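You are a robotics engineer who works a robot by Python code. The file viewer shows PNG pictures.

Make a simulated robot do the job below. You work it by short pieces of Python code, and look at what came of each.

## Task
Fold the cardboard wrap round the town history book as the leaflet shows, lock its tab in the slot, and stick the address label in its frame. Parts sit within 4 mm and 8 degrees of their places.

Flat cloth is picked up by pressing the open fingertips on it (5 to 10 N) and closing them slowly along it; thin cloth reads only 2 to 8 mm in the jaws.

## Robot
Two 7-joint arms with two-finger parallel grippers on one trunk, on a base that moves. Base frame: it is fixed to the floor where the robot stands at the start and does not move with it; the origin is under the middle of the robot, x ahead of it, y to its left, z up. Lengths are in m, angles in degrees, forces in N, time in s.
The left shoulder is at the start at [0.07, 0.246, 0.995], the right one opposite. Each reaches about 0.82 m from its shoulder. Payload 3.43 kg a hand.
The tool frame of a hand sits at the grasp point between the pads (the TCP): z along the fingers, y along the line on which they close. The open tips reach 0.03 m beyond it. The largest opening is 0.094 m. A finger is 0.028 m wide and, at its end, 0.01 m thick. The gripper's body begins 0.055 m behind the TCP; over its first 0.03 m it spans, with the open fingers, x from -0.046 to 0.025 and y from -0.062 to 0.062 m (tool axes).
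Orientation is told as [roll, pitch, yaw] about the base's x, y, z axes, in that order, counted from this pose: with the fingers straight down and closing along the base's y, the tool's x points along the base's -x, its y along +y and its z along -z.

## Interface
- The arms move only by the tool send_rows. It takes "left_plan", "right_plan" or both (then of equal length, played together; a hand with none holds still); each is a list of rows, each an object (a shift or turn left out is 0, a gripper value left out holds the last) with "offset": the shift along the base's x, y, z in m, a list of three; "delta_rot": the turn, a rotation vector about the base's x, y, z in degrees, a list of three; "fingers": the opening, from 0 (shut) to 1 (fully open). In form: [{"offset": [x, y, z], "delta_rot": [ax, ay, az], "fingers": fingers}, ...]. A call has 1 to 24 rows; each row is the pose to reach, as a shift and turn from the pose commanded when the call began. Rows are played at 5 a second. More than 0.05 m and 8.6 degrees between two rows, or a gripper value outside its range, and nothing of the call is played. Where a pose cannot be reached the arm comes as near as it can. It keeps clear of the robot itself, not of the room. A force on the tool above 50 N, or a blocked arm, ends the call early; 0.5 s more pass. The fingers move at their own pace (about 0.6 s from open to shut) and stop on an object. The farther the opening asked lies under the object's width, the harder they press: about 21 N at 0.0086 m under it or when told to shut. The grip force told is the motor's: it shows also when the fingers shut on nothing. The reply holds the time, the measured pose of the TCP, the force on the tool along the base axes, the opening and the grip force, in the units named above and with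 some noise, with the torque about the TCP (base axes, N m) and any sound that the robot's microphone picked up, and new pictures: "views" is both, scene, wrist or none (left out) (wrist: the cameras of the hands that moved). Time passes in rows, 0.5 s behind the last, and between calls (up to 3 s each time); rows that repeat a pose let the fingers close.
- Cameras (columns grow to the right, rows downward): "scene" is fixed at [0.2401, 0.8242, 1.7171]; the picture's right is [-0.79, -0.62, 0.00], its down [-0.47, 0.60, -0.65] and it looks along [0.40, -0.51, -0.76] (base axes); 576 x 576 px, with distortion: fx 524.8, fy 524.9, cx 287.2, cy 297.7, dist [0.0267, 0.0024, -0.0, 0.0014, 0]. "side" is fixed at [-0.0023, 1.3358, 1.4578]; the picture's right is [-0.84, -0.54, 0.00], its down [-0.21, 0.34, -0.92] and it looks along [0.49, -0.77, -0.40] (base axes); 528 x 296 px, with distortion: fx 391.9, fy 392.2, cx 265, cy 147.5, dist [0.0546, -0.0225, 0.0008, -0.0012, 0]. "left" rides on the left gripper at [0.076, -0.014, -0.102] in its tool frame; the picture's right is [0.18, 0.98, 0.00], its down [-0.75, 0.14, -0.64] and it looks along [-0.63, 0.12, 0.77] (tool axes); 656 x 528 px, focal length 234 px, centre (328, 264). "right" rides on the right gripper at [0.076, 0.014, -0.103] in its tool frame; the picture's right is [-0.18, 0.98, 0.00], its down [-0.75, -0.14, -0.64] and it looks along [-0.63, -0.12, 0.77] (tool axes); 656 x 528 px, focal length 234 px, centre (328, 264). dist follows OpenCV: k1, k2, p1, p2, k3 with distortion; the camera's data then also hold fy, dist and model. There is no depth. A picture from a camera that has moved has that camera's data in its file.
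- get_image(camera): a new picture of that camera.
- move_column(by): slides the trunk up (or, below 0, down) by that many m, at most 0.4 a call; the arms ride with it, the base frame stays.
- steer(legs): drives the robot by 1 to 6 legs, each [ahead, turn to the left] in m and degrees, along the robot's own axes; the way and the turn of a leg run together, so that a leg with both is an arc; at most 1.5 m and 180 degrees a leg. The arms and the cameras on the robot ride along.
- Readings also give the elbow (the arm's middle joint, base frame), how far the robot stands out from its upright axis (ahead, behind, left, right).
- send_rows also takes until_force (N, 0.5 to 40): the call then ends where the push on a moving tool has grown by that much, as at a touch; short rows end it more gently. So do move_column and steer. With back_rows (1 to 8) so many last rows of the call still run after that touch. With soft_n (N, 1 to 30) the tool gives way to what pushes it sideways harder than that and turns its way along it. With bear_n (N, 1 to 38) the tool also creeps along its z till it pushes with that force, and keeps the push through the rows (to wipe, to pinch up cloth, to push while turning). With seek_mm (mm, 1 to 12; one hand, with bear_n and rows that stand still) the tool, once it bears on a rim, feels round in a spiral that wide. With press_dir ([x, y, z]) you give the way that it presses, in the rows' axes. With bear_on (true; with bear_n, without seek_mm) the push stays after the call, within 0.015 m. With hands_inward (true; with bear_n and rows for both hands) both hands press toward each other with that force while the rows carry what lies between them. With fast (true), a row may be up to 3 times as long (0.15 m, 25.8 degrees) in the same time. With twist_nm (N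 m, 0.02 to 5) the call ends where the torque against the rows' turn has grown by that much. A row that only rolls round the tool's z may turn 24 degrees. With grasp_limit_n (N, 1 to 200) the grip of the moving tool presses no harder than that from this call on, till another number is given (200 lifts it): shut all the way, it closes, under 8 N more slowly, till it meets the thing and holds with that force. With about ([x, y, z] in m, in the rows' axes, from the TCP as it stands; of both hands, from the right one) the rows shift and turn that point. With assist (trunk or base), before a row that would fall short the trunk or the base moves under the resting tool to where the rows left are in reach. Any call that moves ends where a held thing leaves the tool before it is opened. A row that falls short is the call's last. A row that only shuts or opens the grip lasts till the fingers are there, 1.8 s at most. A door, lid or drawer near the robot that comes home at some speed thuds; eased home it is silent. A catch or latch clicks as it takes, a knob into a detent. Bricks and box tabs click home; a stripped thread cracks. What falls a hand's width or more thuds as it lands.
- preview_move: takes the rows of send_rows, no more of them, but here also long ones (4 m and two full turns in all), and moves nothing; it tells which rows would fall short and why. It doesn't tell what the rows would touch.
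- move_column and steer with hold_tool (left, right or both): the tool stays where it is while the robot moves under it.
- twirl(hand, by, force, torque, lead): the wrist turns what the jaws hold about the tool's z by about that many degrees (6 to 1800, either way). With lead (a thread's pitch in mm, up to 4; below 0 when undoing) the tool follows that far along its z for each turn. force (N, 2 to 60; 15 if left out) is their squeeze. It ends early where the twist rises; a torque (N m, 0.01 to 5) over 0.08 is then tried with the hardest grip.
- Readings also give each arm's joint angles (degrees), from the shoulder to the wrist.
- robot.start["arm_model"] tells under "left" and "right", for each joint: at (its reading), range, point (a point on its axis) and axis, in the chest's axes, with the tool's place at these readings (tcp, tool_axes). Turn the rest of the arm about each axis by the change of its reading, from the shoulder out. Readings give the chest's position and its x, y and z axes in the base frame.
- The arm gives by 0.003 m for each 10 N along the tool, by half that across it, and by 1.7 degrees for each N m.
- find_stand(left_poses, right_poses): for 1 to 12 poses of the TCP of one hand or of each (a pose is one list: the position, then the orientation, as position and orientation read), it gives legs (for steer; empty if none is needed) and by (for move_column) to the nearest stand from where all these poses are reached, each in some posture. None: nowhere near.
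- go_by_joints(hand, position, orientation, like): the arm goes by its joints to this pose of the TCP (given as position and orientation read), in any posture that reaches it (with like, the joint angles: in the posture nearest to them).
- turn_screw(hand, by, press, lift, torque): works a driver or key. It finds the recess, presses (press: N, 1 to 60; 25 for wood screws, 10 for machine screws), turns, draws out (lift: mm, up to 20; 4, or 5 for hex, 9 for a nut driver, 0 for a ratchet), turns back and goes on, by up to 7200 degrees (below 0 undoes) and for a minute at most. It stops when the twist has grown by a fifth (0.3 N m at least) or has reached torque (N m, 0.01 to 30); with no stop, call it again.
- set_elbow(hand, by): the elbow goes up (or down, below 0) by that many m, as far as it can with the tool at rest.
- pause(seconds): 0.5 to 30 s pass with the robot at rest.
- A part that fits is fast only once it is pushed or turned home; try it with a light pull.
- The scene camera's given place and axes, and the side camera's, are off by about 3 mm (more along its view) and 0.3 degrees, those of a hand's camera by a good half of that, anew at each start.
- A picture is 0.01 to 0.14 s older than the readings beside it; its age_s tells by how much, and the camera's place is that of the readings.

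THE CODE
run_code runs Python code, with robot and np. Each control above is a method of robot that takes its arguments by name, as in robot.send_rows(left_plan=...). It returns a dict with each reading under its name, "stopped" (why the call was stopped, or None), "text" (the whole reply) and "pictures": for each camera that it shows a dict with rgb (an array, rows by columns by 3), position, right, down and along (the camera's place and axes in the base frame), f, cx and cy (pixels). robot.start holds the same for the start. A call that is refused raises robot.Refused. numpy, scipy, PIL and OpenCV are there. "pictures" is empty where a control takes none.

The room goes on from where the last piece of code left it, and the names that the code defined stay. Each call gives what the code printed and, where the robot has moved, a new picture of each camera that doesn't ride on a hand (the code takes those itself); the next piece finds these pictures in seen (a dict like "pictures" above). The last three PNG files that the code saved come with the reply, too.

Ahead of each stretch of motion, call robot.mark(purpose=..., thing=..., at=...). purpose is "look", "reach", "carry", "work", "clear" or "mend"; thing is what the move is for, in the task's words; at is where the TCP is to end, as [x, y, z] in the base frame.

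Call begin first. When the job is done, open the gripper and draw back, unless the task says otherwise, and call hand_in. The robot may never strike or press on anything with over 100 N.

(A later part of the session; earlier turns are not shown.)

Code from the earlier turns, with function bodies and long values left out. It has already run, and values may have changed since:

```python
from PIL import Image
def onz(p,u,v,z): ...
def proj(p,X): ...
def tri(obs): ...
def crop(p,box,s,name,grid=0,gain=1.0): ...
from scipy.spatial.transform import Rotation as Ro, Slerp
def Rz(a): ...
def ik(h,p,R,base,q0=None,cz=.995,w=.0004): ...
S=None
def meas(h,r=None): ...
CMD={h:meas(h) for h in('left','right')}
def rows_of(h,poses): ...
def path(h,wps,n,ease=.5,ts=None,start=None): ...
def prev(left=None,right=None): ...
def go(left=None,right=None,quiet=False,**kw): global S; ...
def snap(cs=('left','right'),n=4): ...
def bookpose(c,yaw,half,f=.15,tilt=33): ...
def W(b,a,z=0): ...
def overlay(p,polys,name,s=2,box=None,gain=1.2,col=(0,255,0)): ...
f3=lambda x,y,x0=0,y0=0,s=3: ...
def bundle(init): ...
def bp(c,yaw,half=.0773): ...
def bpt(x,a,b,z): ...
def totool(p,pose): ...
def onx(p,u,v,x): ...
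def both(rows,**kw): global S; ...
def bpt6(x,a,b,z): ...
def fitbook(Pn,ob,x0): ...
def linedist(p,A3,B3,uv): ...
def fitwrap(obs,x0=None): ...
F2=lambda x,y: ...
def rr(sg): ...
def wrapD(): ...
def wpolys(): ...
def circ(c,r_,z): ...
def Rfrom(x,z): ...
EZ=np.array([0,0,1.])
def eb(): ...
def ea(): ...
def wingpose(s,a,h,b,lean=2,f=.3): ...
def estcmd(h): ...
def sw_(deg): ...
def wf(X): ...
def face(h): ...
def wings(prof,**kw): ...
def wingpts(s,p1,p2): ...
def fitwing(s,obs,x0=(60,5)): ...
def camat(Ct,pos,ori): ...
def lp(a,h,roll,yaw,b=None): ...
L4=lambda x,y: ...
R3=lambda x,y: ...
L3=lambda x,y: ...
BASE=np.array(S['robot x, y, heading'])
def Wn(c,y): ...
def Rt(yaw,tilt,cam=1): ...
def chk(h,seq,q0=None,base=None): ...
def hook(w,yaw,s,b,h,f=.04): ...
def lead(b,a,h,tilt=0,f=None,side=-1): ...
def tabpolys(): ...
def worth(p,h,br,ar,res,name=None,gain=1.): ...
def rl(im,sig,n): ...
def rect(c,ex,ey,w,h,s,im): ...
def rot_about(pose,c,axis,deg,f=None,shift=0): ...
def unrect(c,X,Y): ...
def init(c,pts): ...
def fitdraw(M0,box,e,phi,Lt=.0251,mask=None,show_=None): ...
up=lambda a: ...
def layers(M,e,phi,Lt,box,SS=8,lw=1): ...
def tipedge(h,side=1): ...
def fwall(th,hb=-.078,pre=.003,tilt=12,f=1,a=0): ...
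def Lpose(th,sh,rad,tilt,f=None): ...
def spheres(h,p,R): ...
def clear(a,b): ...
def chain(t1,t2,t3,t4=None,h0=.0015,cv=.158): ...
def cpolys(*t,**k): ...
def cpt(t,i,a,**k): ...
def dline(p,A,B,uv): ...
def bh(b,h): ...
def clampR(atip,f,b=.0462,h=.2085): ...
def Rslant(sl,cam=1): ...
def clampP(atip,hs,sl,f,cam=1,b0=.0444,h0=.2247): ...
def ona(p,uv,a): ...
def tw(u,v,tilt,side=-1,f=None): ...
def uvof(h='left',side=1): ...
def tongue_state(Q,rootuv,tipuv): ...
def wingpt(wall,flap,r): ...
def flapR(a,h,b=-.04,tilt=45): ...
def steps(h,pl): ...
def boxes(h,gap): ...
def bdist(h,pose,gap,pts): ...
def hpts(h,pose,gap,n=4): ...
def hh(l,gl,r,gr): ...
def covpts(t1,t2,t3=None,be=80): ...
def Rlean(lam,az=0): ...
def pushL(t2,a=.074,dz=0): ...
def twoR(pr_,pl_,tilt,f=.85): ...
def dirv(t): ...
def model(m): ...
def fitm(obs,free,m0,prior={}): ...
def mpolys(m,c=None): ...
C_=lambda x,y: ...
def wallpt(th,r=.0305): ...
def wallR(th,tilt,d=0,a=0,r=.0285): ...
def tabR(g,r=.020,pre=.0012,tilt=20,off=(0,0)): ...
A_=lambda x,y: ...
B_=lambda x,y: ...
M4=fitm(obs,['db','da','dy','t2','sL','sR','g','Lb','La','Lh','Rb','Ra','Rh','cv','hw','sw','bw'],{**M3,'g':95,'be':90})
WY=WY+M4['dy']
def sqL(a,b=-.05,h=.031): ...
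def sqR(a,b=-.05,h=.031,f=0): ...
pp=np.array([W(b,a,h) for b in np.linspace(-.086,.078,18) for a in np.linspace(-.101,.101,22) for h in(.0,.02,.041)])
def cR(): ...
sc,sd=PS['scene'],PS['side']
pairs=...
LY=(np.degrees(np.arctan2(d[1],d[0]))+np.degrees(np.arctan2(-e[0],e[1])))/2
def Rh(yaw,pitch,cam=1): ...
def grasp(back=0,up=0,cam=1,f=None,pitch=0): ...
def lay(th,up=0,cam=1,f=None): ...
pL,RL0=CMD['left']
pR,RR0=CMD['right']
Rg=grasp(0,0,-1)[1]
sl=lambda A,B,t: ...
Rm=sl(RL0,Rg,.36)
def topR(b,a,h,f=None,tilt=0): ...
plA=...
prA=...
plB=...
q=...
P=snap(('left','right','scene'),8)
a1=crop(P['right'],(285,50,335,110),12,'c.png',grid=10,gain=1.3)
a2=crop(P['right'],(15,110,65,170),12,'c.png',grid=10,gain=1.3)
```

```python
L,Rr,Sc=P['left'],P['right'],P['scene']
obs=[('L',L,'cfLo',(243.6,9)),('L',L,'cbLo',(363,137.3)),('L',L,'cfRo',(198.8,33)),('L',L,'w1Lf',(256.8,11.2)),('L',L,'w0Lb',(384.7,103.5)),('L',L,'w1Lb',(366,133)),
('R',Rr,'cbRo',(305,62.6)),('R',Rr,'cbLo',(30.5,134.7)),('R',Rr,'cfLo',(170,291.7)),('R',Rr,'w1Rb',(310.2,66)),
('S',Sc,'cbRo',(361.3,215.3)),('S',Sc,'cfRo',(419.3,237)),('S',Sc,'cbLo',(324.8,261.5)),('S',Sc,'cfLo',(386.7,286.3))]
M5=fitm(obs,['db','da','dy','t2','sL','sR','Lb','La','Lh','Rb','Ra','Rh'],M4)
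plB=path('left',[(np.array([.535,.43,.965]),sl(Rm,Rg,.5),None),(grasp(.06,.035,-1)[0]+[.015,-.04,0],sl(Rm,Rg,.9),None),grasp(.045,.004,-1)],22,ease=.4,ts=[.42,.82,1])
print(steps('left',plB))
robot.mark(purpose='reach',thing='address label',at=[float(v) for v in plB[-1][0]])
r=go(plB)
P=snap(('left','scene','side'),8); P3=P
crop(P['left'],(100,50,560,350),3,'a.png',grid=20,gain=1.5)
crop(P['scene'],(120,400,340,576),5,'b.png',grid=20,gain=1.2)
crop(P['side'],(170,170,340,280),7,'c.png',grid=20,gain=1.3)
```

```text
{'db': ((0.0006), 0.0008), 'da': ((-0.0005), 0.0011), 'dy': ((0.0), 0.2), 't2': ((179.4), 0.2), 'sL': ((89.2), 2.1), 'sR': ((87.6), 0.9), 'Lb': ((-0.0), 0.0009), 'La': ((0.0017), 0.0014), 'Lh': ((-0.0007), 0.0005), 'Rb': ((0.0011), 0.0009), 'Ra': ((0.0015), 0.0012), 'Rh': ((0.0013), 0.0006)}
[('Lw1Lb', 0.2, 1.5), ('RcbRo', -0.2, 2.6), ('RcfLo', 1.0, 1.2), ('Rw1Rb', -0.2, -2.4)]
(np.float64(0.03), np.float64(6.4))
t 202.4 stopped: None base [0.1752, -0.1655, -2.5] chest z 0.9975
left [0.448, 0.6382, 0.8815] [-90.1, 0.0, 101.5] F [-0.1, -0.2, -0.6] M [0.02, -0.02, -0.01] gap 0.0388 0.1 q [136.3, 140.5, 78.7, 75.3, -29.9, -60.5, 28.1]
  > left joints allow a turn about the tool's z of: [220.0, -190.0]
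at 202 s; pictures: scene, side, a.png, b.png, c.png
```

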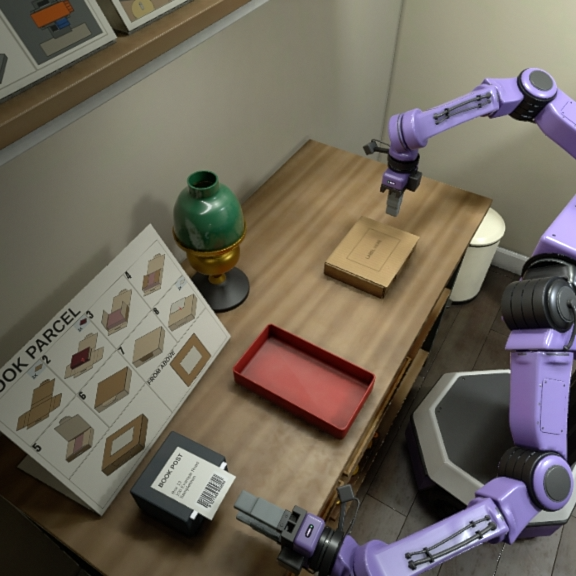

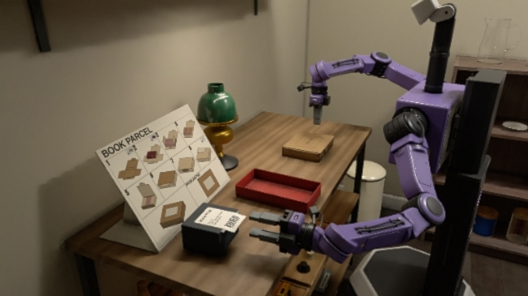

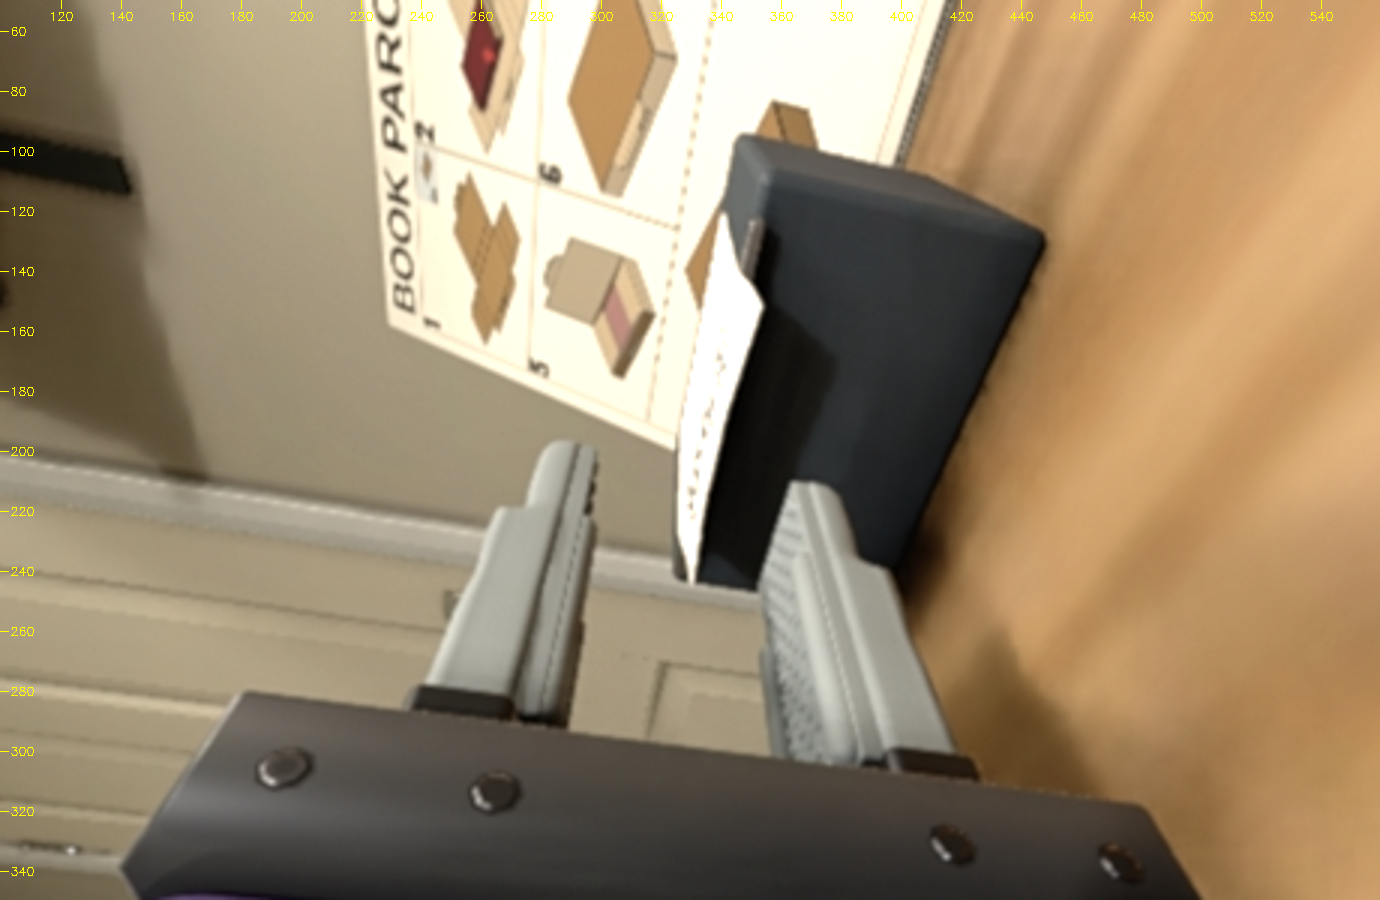

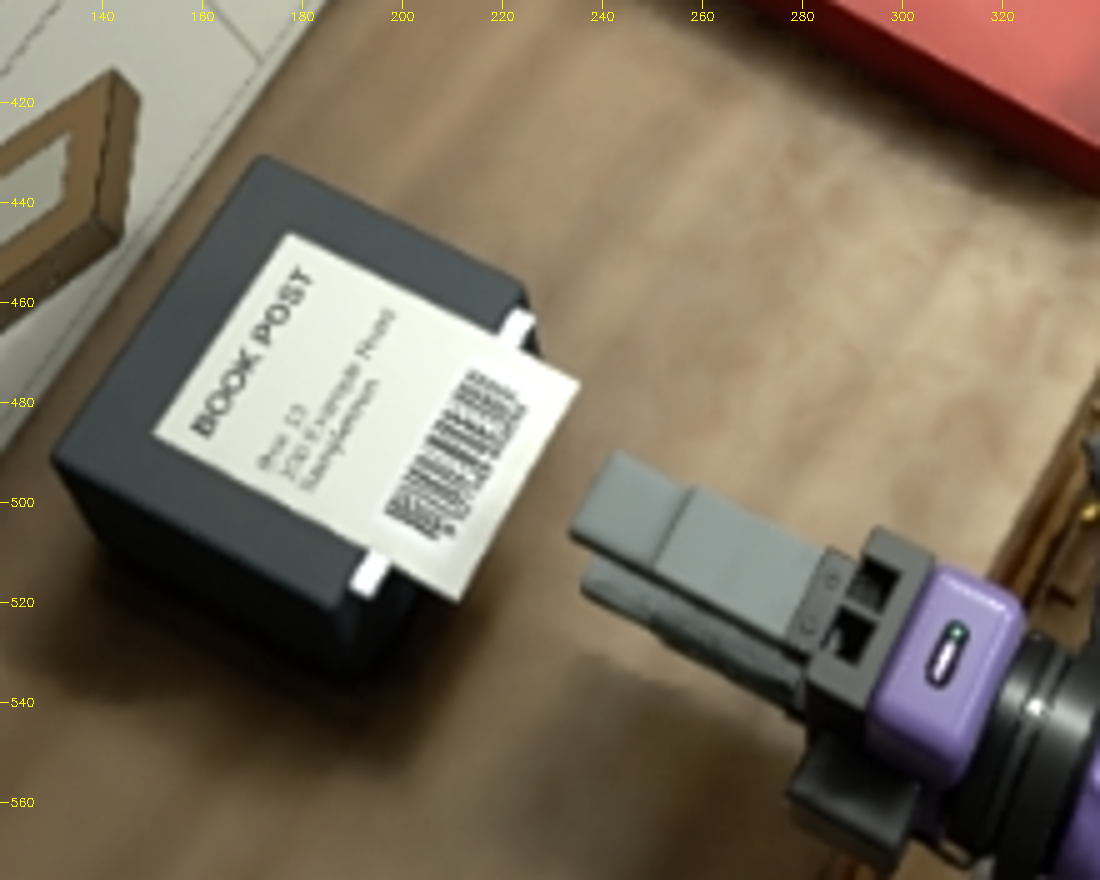

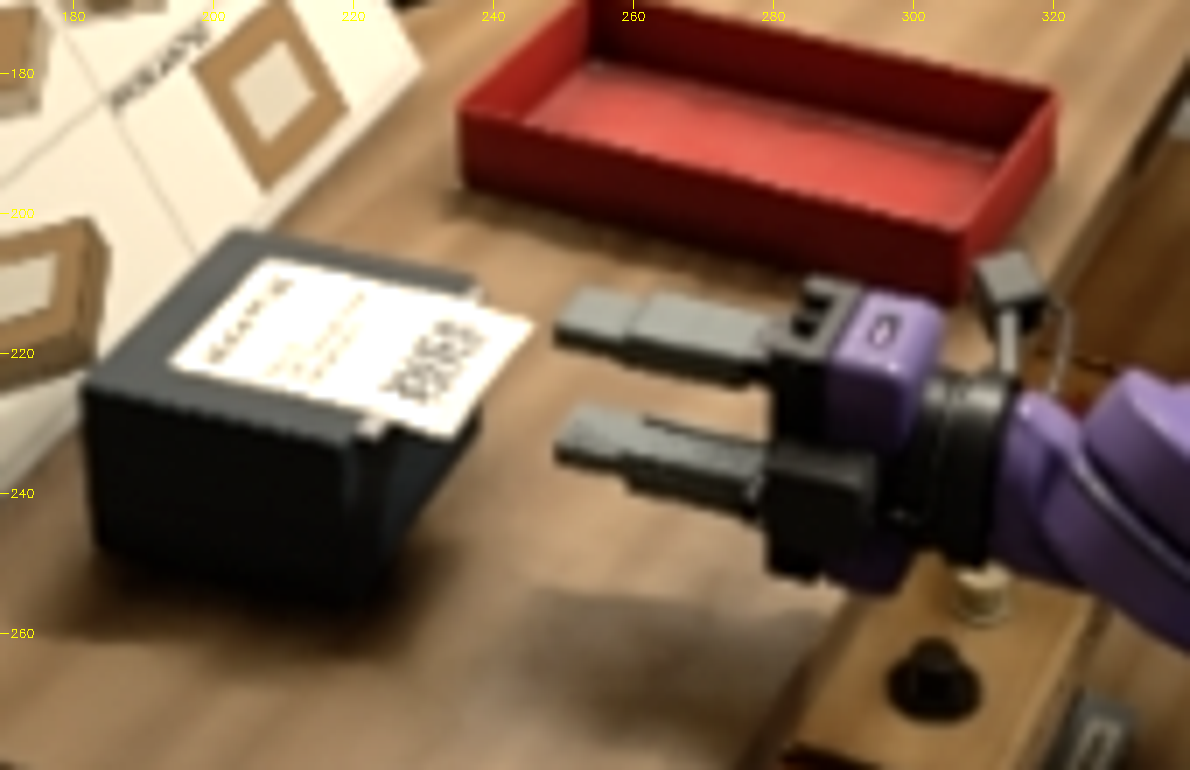

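```python
P=snap(('left',),16); Lp=P['left']
a=crop(Lp,(305,85,385,255),7,'a.png',grid=10,gain=.85)
Image.fromarray(np.rot90(a,-1)).save('b.png')
pL,RL=meas('left')
def tl(X): return (RL.T@(np.array(X)-pL)).round(4)
for k,uv in(('D',(354,151.3)),('C',(330.3,244)),('A',(340,120.5))):
    X,e=tri([(Lp,*uv),(sc,*pairs[k][0])]); print(k,X.round(4),e,'tool',tl(X))
print('tips pred',proj(Lp,np.array([pL+RL@[.014,s*.0194,.03] for s in(-1,1)])))
print('pD',tri([(Lp,355,108),(sc,224,457)]), 'bar',tri([(Lp,352,123),(sc,224.5,462.5)]))
```

```text
D [0.5131 0.612  0.8713] [0.0004, 0.0004] tool [0.0386 0.0103 0.0585]
C [0.4977 0.6855 0.872 ] [0.0008, 0.0008] tool [-0.0364  0.0096  0.0581]
A [0.6244 0.6353 0.8762] [0.0005, 0.0005] tool [0.0381 0.0056 0.1723]
tips pred [[299.4610484  197.08873927]
 [361.96265121 208.12588007]]
pD (array([0.55031284, 0.59967078, 0.87284539]), [0.0003, 0.0003]) bar (array([0.54285937, 0.60653326, 0.87339265]), [0.0005, 0.0005])
at 202 s; pictures: a.png, b.png
```

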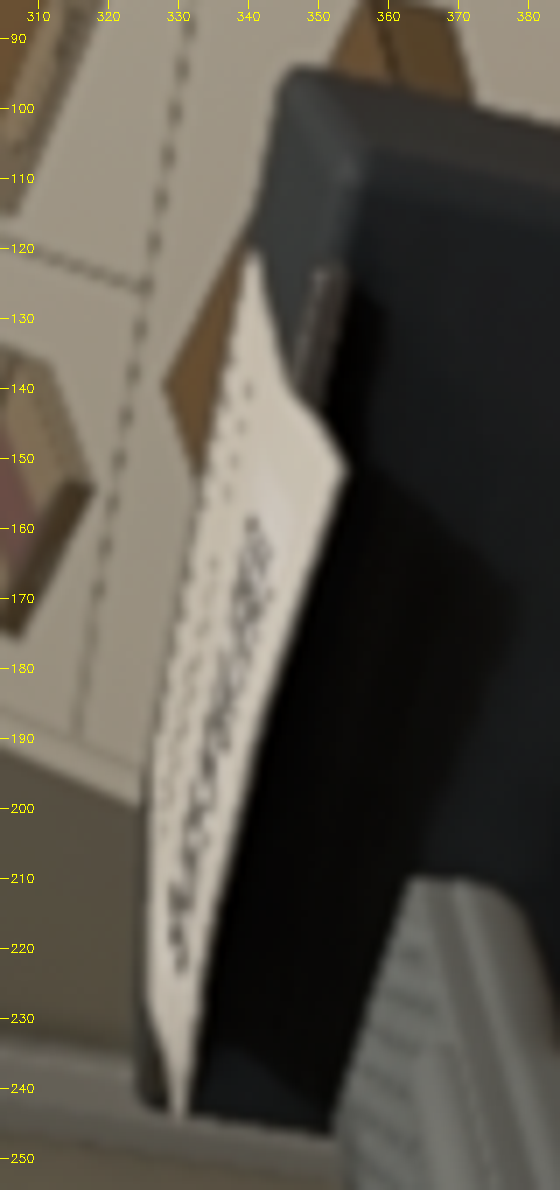

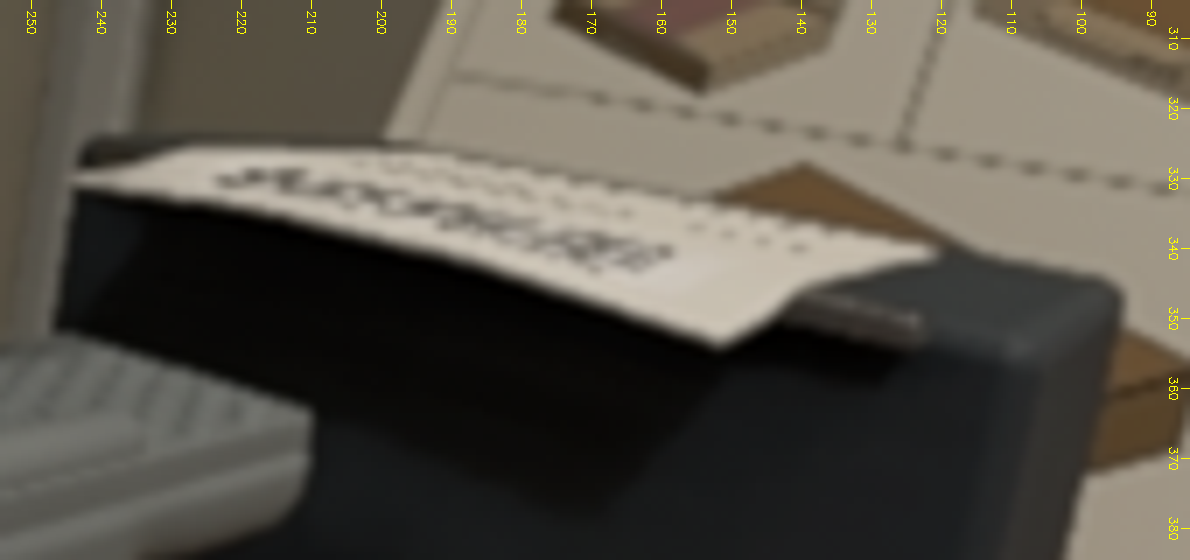

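```python
pc,Rc=CMD['left']
want=pL+RL@[.0011,0,.0473]; want[2]=.8757
tgt=want+(pc-pL)*.5
print(tgt,want)
pl=path('left',[(pc+(tgt-pc)*[.35,.35,.9],Rc,.36),(tgt,Rc,.28)],6,ease=.7,ts=[.35,1])+[(tgt,Rc,0),(tgt,Rc,0)]
robot.mark(purpose='reach',thing='address label',at=[float(v) for v in tgt])
r=go(pl,grasp_limit_n=20)
P=snap(('left','scene'),8); P4=P
crop(P['left'],(230,90,450,320),5,'a.png',grid=20,gain=1.0)
crop(P['scene'],(120,400,340,576),5,'b.png',grid=20,gain=1.2)
```

```text
[0.4940191  0.64643692 0.87495   ] [0.49456967 0.64655217 0.8757    ]
t 204.7 stopped: None base [0.1752, -0.1655, -2.5] chest z 0.9959
left [0.4938, 0.6476, 0.8754] [-90.1, 0.0, 101.5] F [1.1, -0.3, 0.1] M [0.04, 0.02, -0.1] gap 0.0004 20.8 q [141.1, 135.0, 73.1, 70.8, -31.9, -56.5, 26.0]
  > left joints allow a turn about the tool's z of: [210.0, -190.0]
at 205 s; pictures: scene, side, a.png, b.png
```

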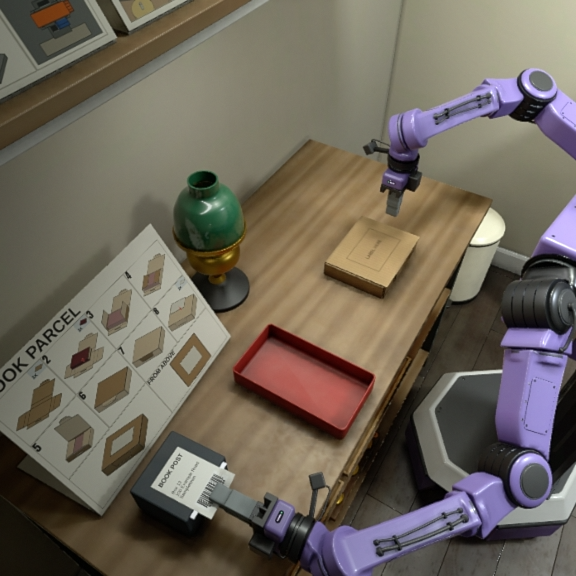

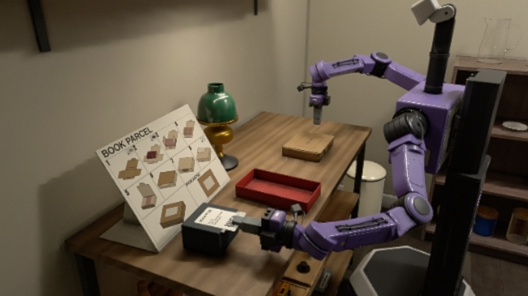

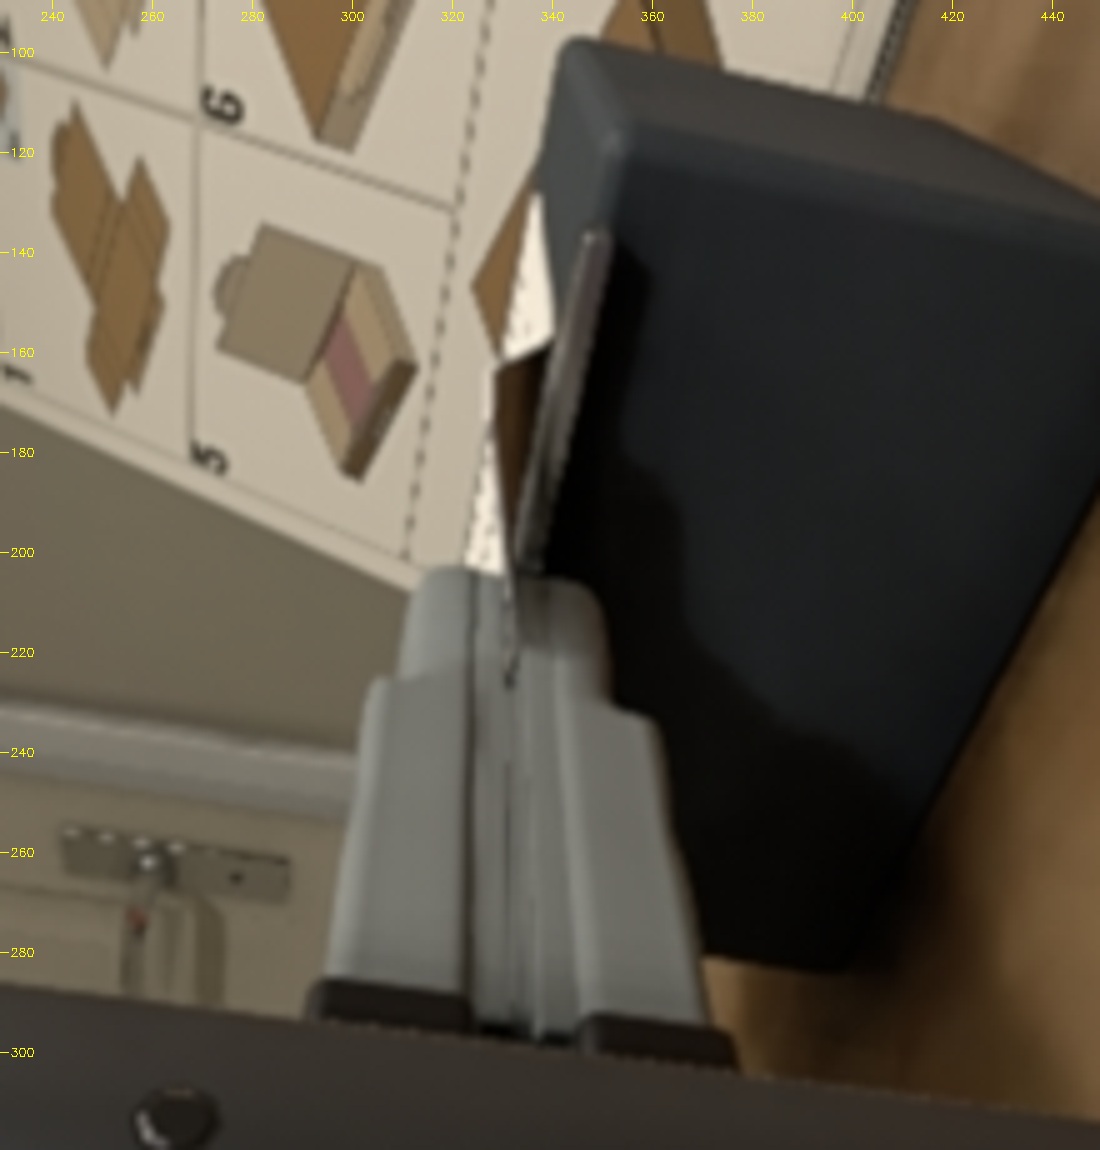

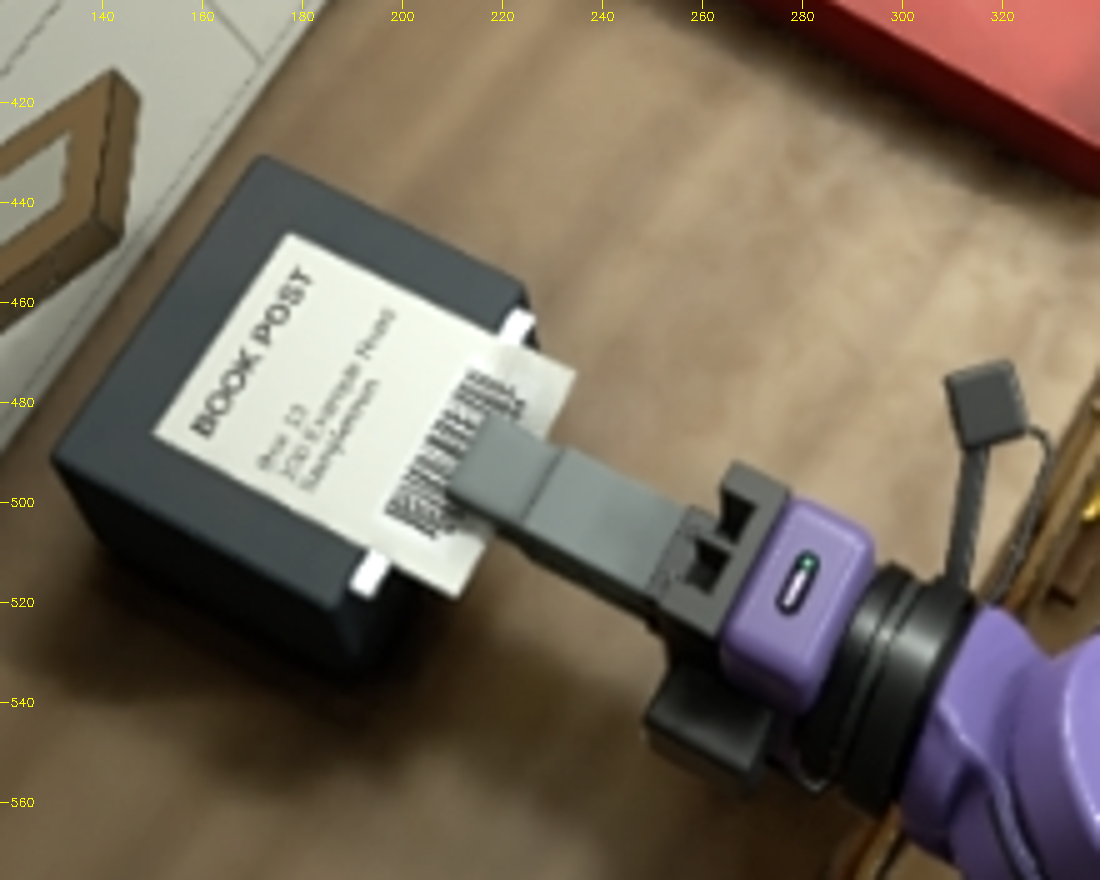

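```python
pc,Rc=CMD['left']; tip0=pc+Rc@[0,0,.03]; uL=Rz(LY)@[1,0,0]
def peel(fw,up,pitch,dy=0):
    R=Rh(LY+dy,pitch,-1); return (tip0+uL*fw+EZ*up-R@[0,0,.03],R,None)
pl=path('left',[peel(.001,.012,3),peel(.007,.027,7),peel(.015,.046,12)],8,ease=.3)
robot.mark(purpose='carry',thing='address label',at=[float(v) for v in pl[-1][0]])
r=go(pl,until_force=8)
P=snap(('left','scene','side'),8); P5=P
crop(P['left'],(230,70,480,320),4,'a.png',grid=20,gain=1.0)
crop(P['scene'],(120,400,340,576),5,'b.png',grid=20,gain=1.2)
crop(P['side'],(170,160,340,270),7,'c.png',grid=20,gain=1.3)
```

```text
t 206.7 stopped: stopped in row 5 (left hand): the force on the tool changed by as much as was asked; the commanded pose now lies on the row's line, as far along as the tool got base [0.1751, -0.1655, -2.5] chest z 0.9959
left [0.4977, 0.6487, 0.8963] [-84.0, 0.2, 101.5] F [0.2, 0.7, -0.5] M [0.01, 0.0, 0.06] gap 0.0004 21.6 q [131.7, 131.5, 76.2, 73.2, -34.8, -54.0, 33.8]
  > left joints allow a turn about the tool's z of: [220.0, -180.0]
  > stopped in row 5 (left hand): the force on the tool changed by as much as was asked; the commanded pose now lies on the row's line, as far along as the tool got
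at 207 s; pictures: scene, side, a.png, b.png, c.png
```

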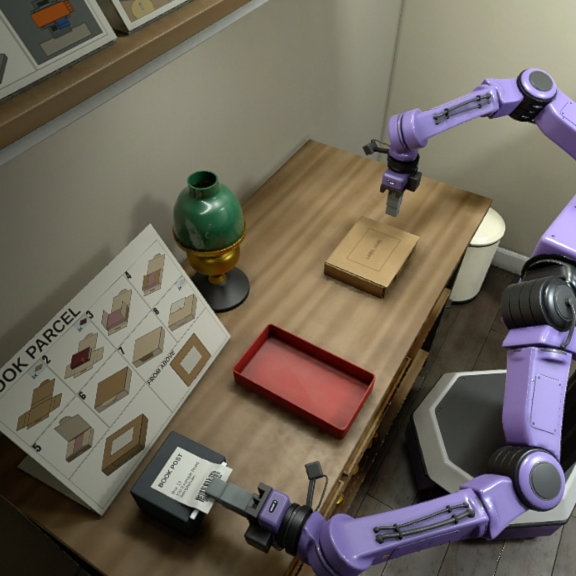

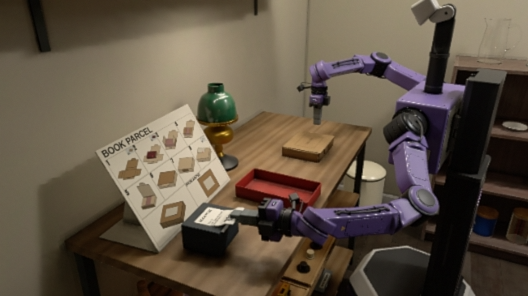

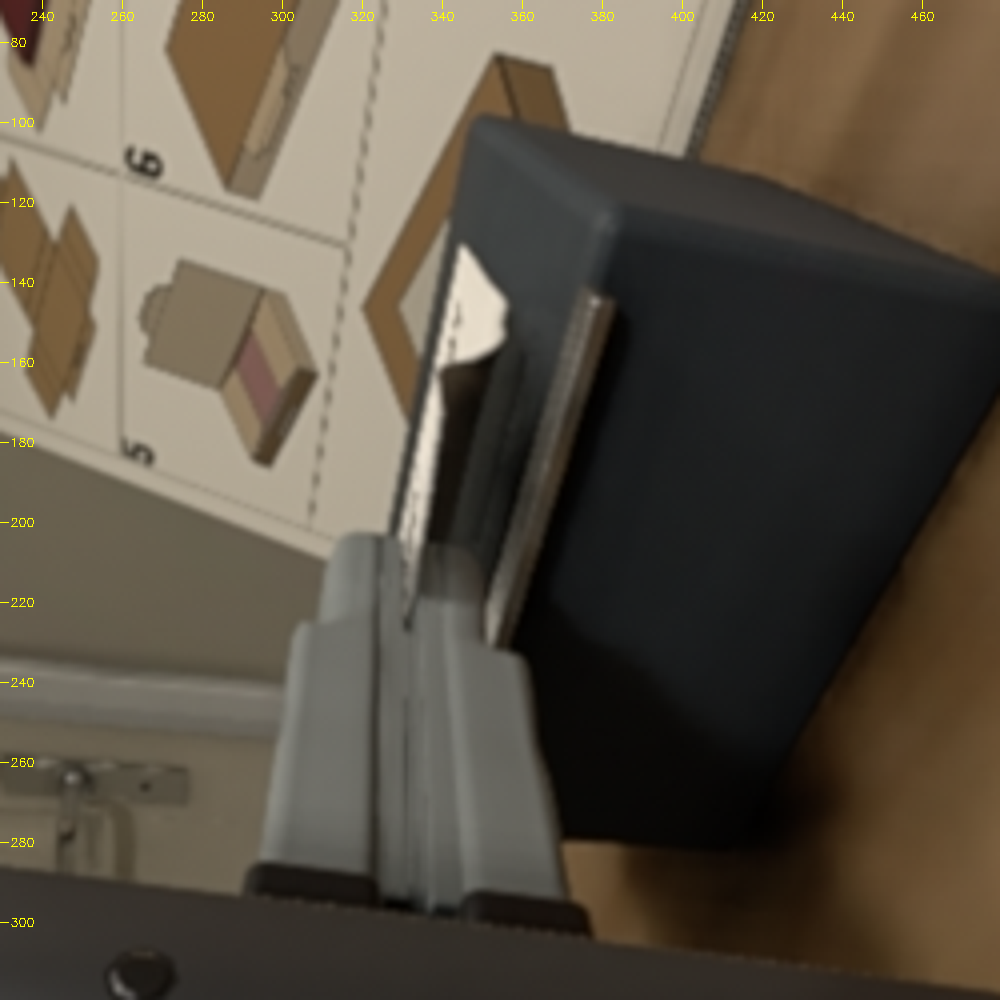

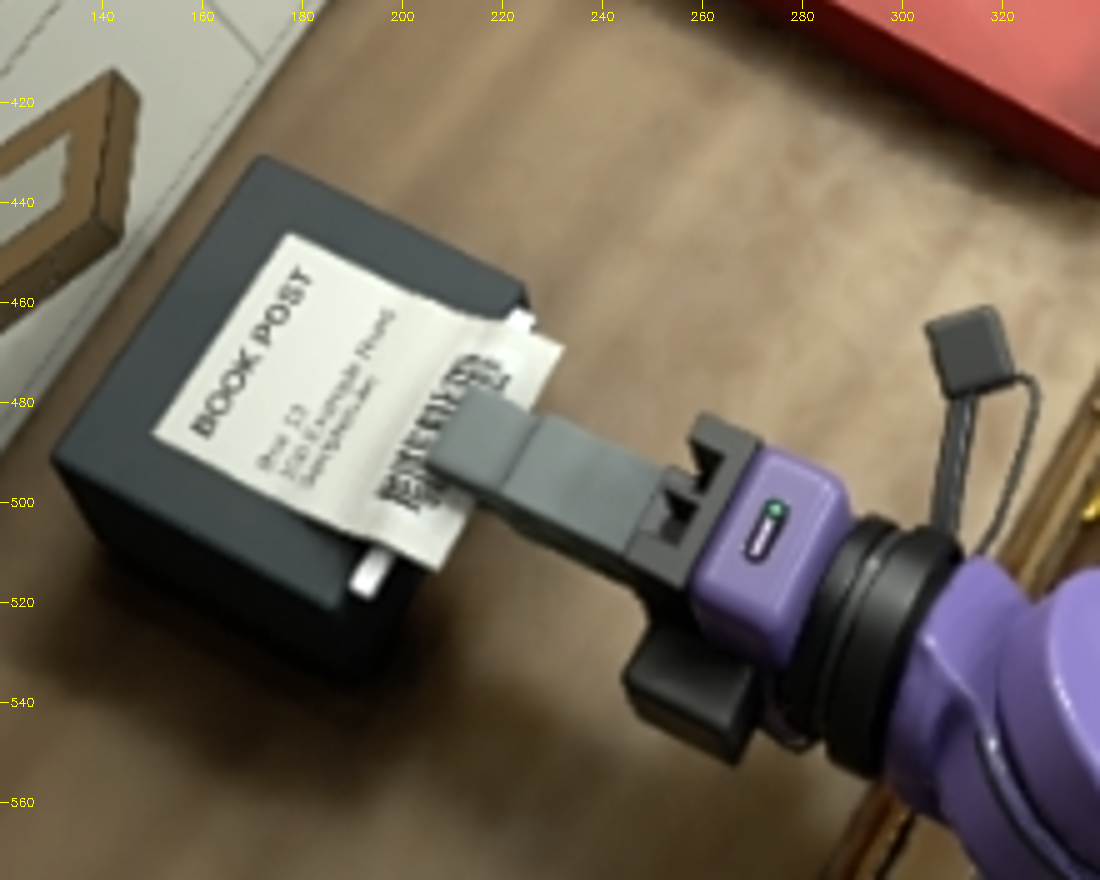

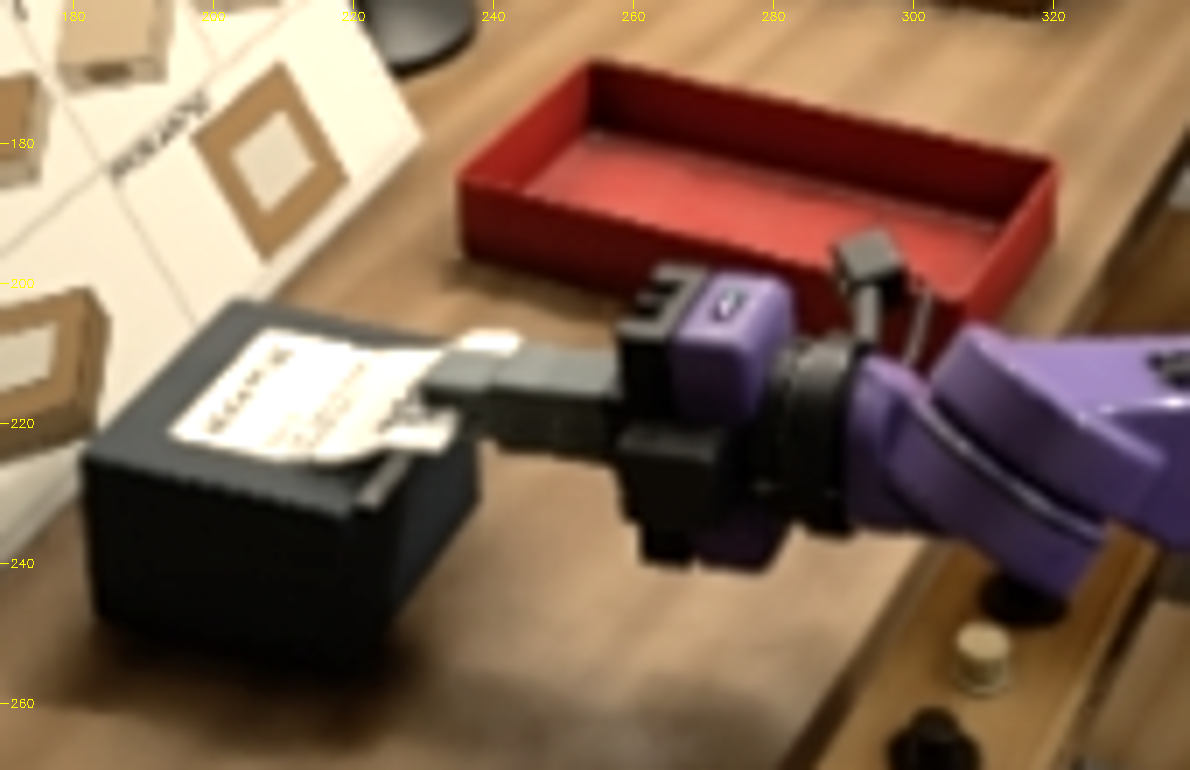

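```python
pl=path('left',[peel(.016,.032,9),peel(.032,.056,13),peel(.046,.082,17),peel(.046,.112,20)],16,ease=.2)
q=S['left_joint angles']; chk('left',[('end',)+pl[-1][:2]])
robot.mark(purpose='carry',thing='address label',at=[float(v) for v in pl[-1][0]])
r=go(pl,until_force=14)
P=snap(('left','scene','side'),8); P6=P
crop(P['left'],(230,70,560,340),4,'a.png',grid=20,gain=1.0)
crop(P['scene'],(100,380,320,556),5,'b.png',grid=20,gain=1.2)
crop(P['side'],(150,140,320,260),7,'c.png',grid=20,gain=1.3)
```

```text
left end err 0.0000 q [116. 114.  94.  65. -49. -65.  62.] elbow [0.19 0.36 0.96] wrist [0.37 0.62 1.06]
t 212.2 stopped: None base [0.1752, -0.1655, -2.5] chest z 0.9959
left [0.5408, 0.6546, 0.9996] [-70.4, -0.1, 101.2] F [0.7, 0.1, -0.2] M [0.01, 0.01, 0.04] gap 0.0004 20.6 q [108.4, 115.6, 96.5, 67.9, -44.2, -61.4, 59.9]
  > left joints allow a turn about the tool's z of: [240.0, -160.0]
at 212 s; pictures: scene, side, a.png, b.png, c.png
```

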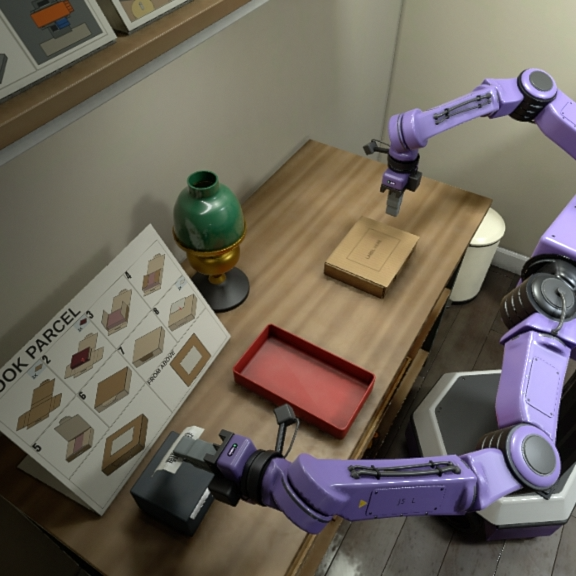

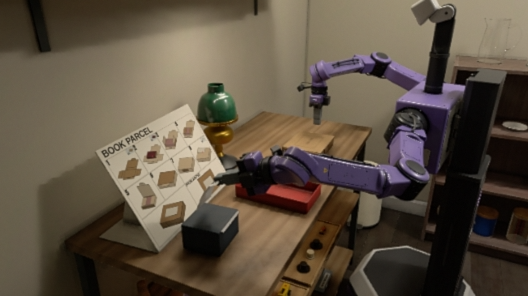

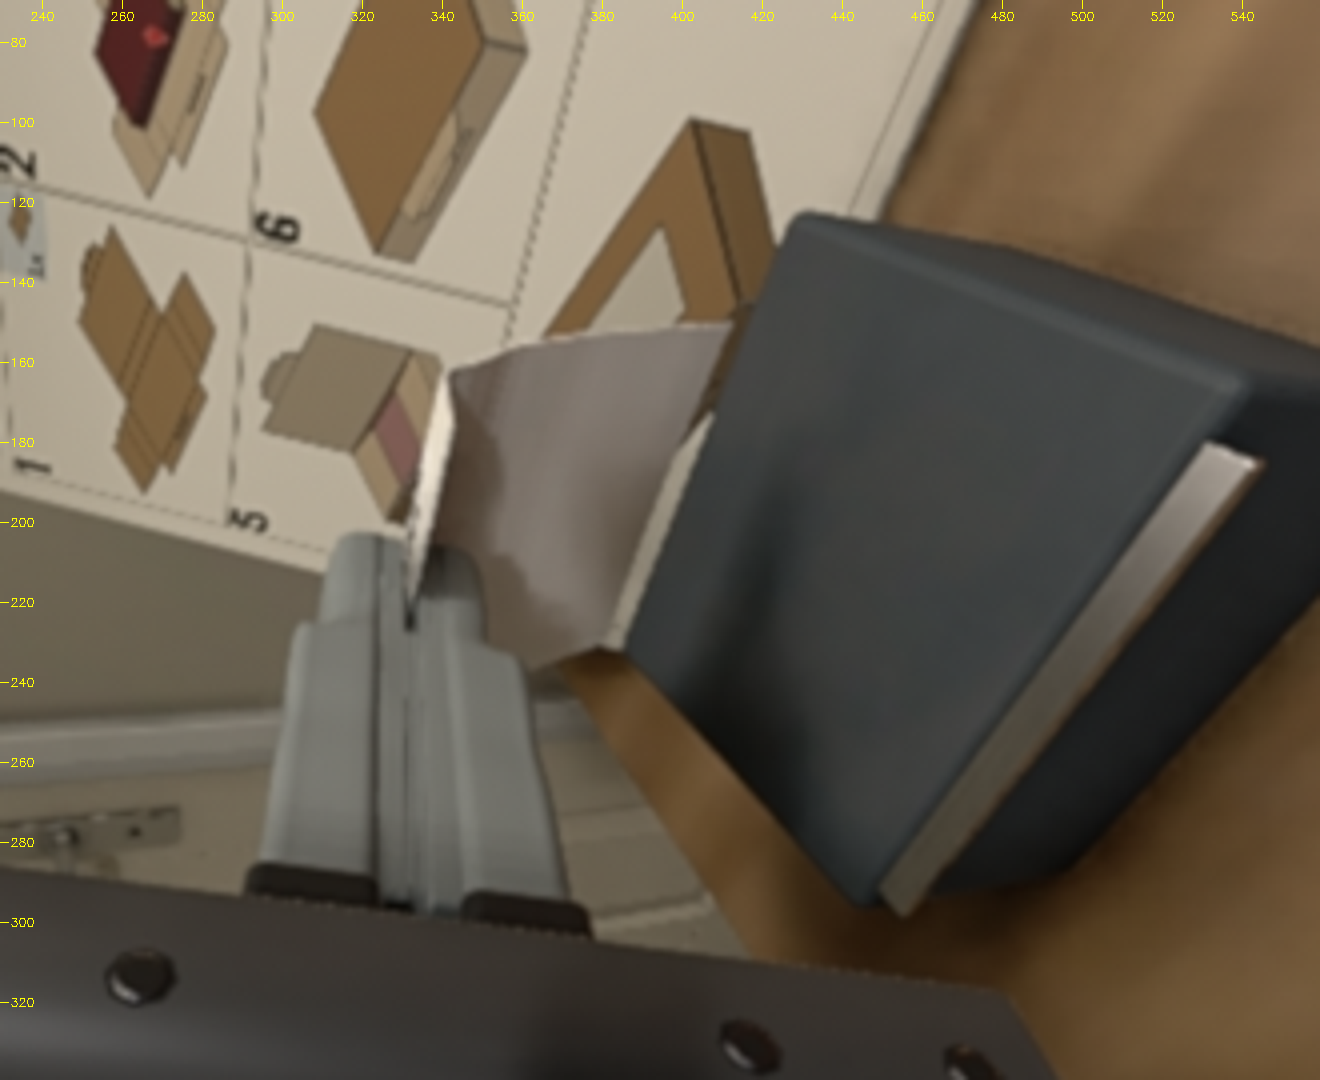

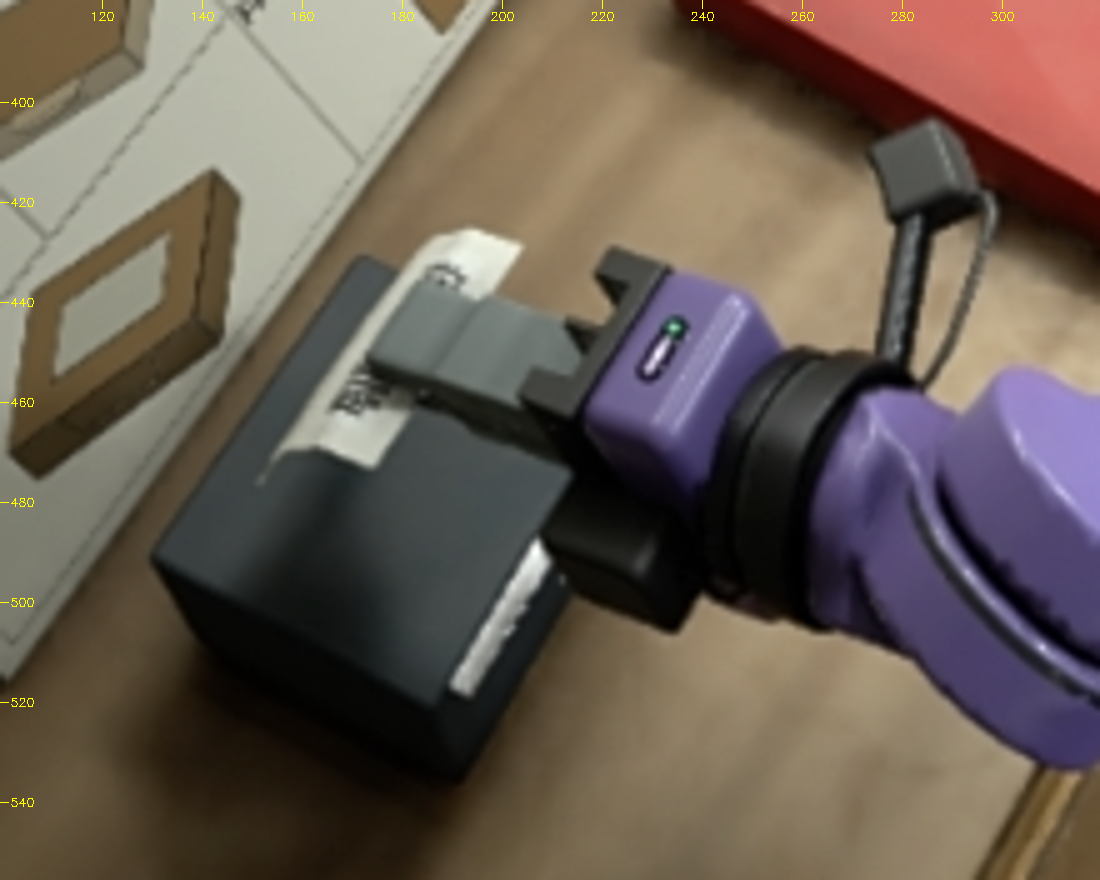

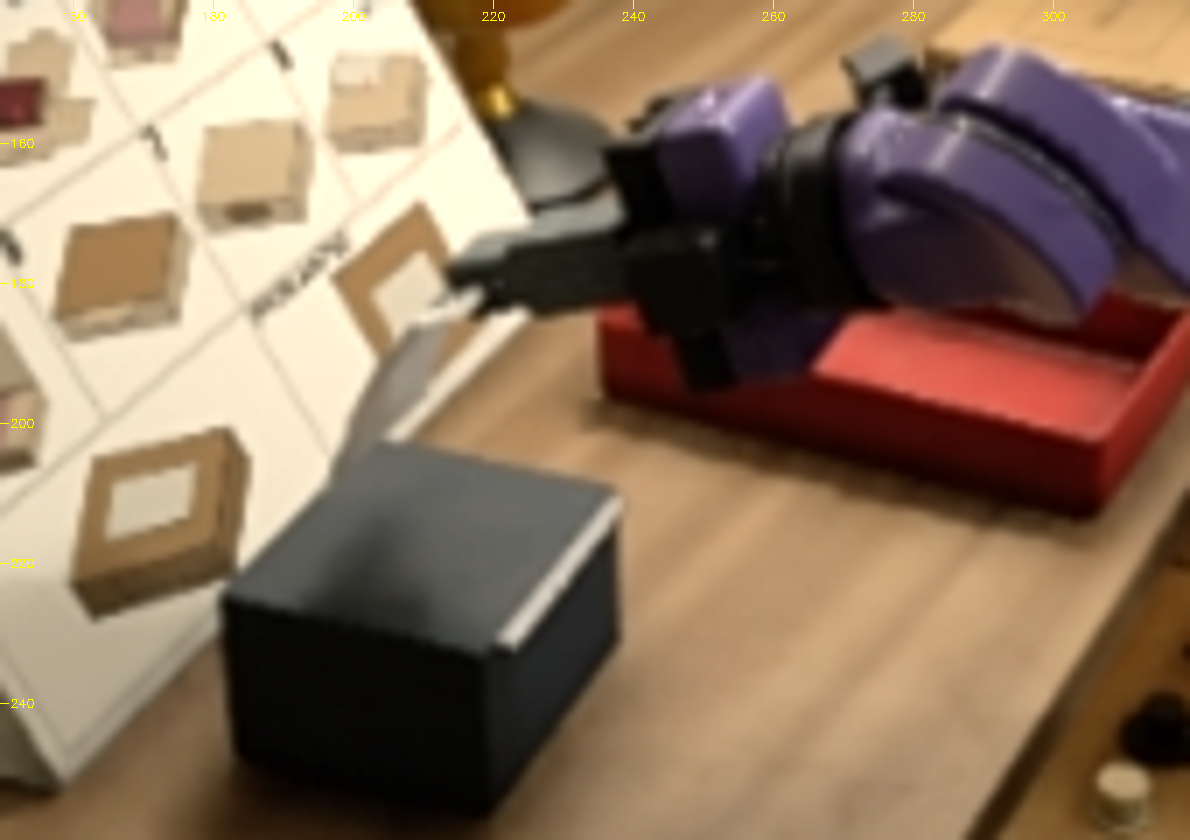

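```python
P=snap(('left','scene','side'),16); P6=P
pL,RL=meas('left'); tipL=pL+RL@[0,0,.03]
def rel(X): 
    d=np.array(X)-tipL; return (Rz(LY).T@d).round(4)
X,e=tri([(P['left'],379,231),(P['scene'],151.6,476.5)]); print('B',X,e,rel(X))
X,e=tri([(P['left'],379,231),(P['side'],197,207)]); print('B',X,e,rel(X))
X,e=tri([(P['left'],343,176),(P['scene'],204,428.5)]); print('D',X,e,rel(X))
for lat in(-.036,-.038,-.04):
    o=P['left']['position']; 
    dd=np.array(onz(P['left'],412.5,150,.8))-o; n=Rz(LY)@[0,1,0]; t=(lat-(o-tipL)@n)/(dd@n); print('A',rel(o+t*dd))
crop(P['left'],(320,135,430,250),10,'a.png',grid=10,gain=1.5)
crop(P['side'],(185,170,235,220),20,'c.png',grid=10,gain=1.0)
crop(P['scene'],(140,415,215,490),14,'b.png',grid=10,gain=1.1)
```

```text
B [0.60225212 0.70306313 0.91383229] [0.0002, 0.0002] [ 0.0415  0.0355 -0.0757]
B [0.60326828 0.70200172 0.91747965] [0.0035, 0.0035] [ 0.0423  0.0342 -0.0721]
D [0.55786514 0.61856625 0.99633698] [0.0002, 0.0002] [-0.0186 -0.0386  0.0068]
A [ 0.0583 -0.036  -0.0927]
A [ 0.0494 -0.038  -0.0852]
A [ 0.0405 -0.04   -0.0777]
at 212 s; pictures: a.png, c.png, b.png
```

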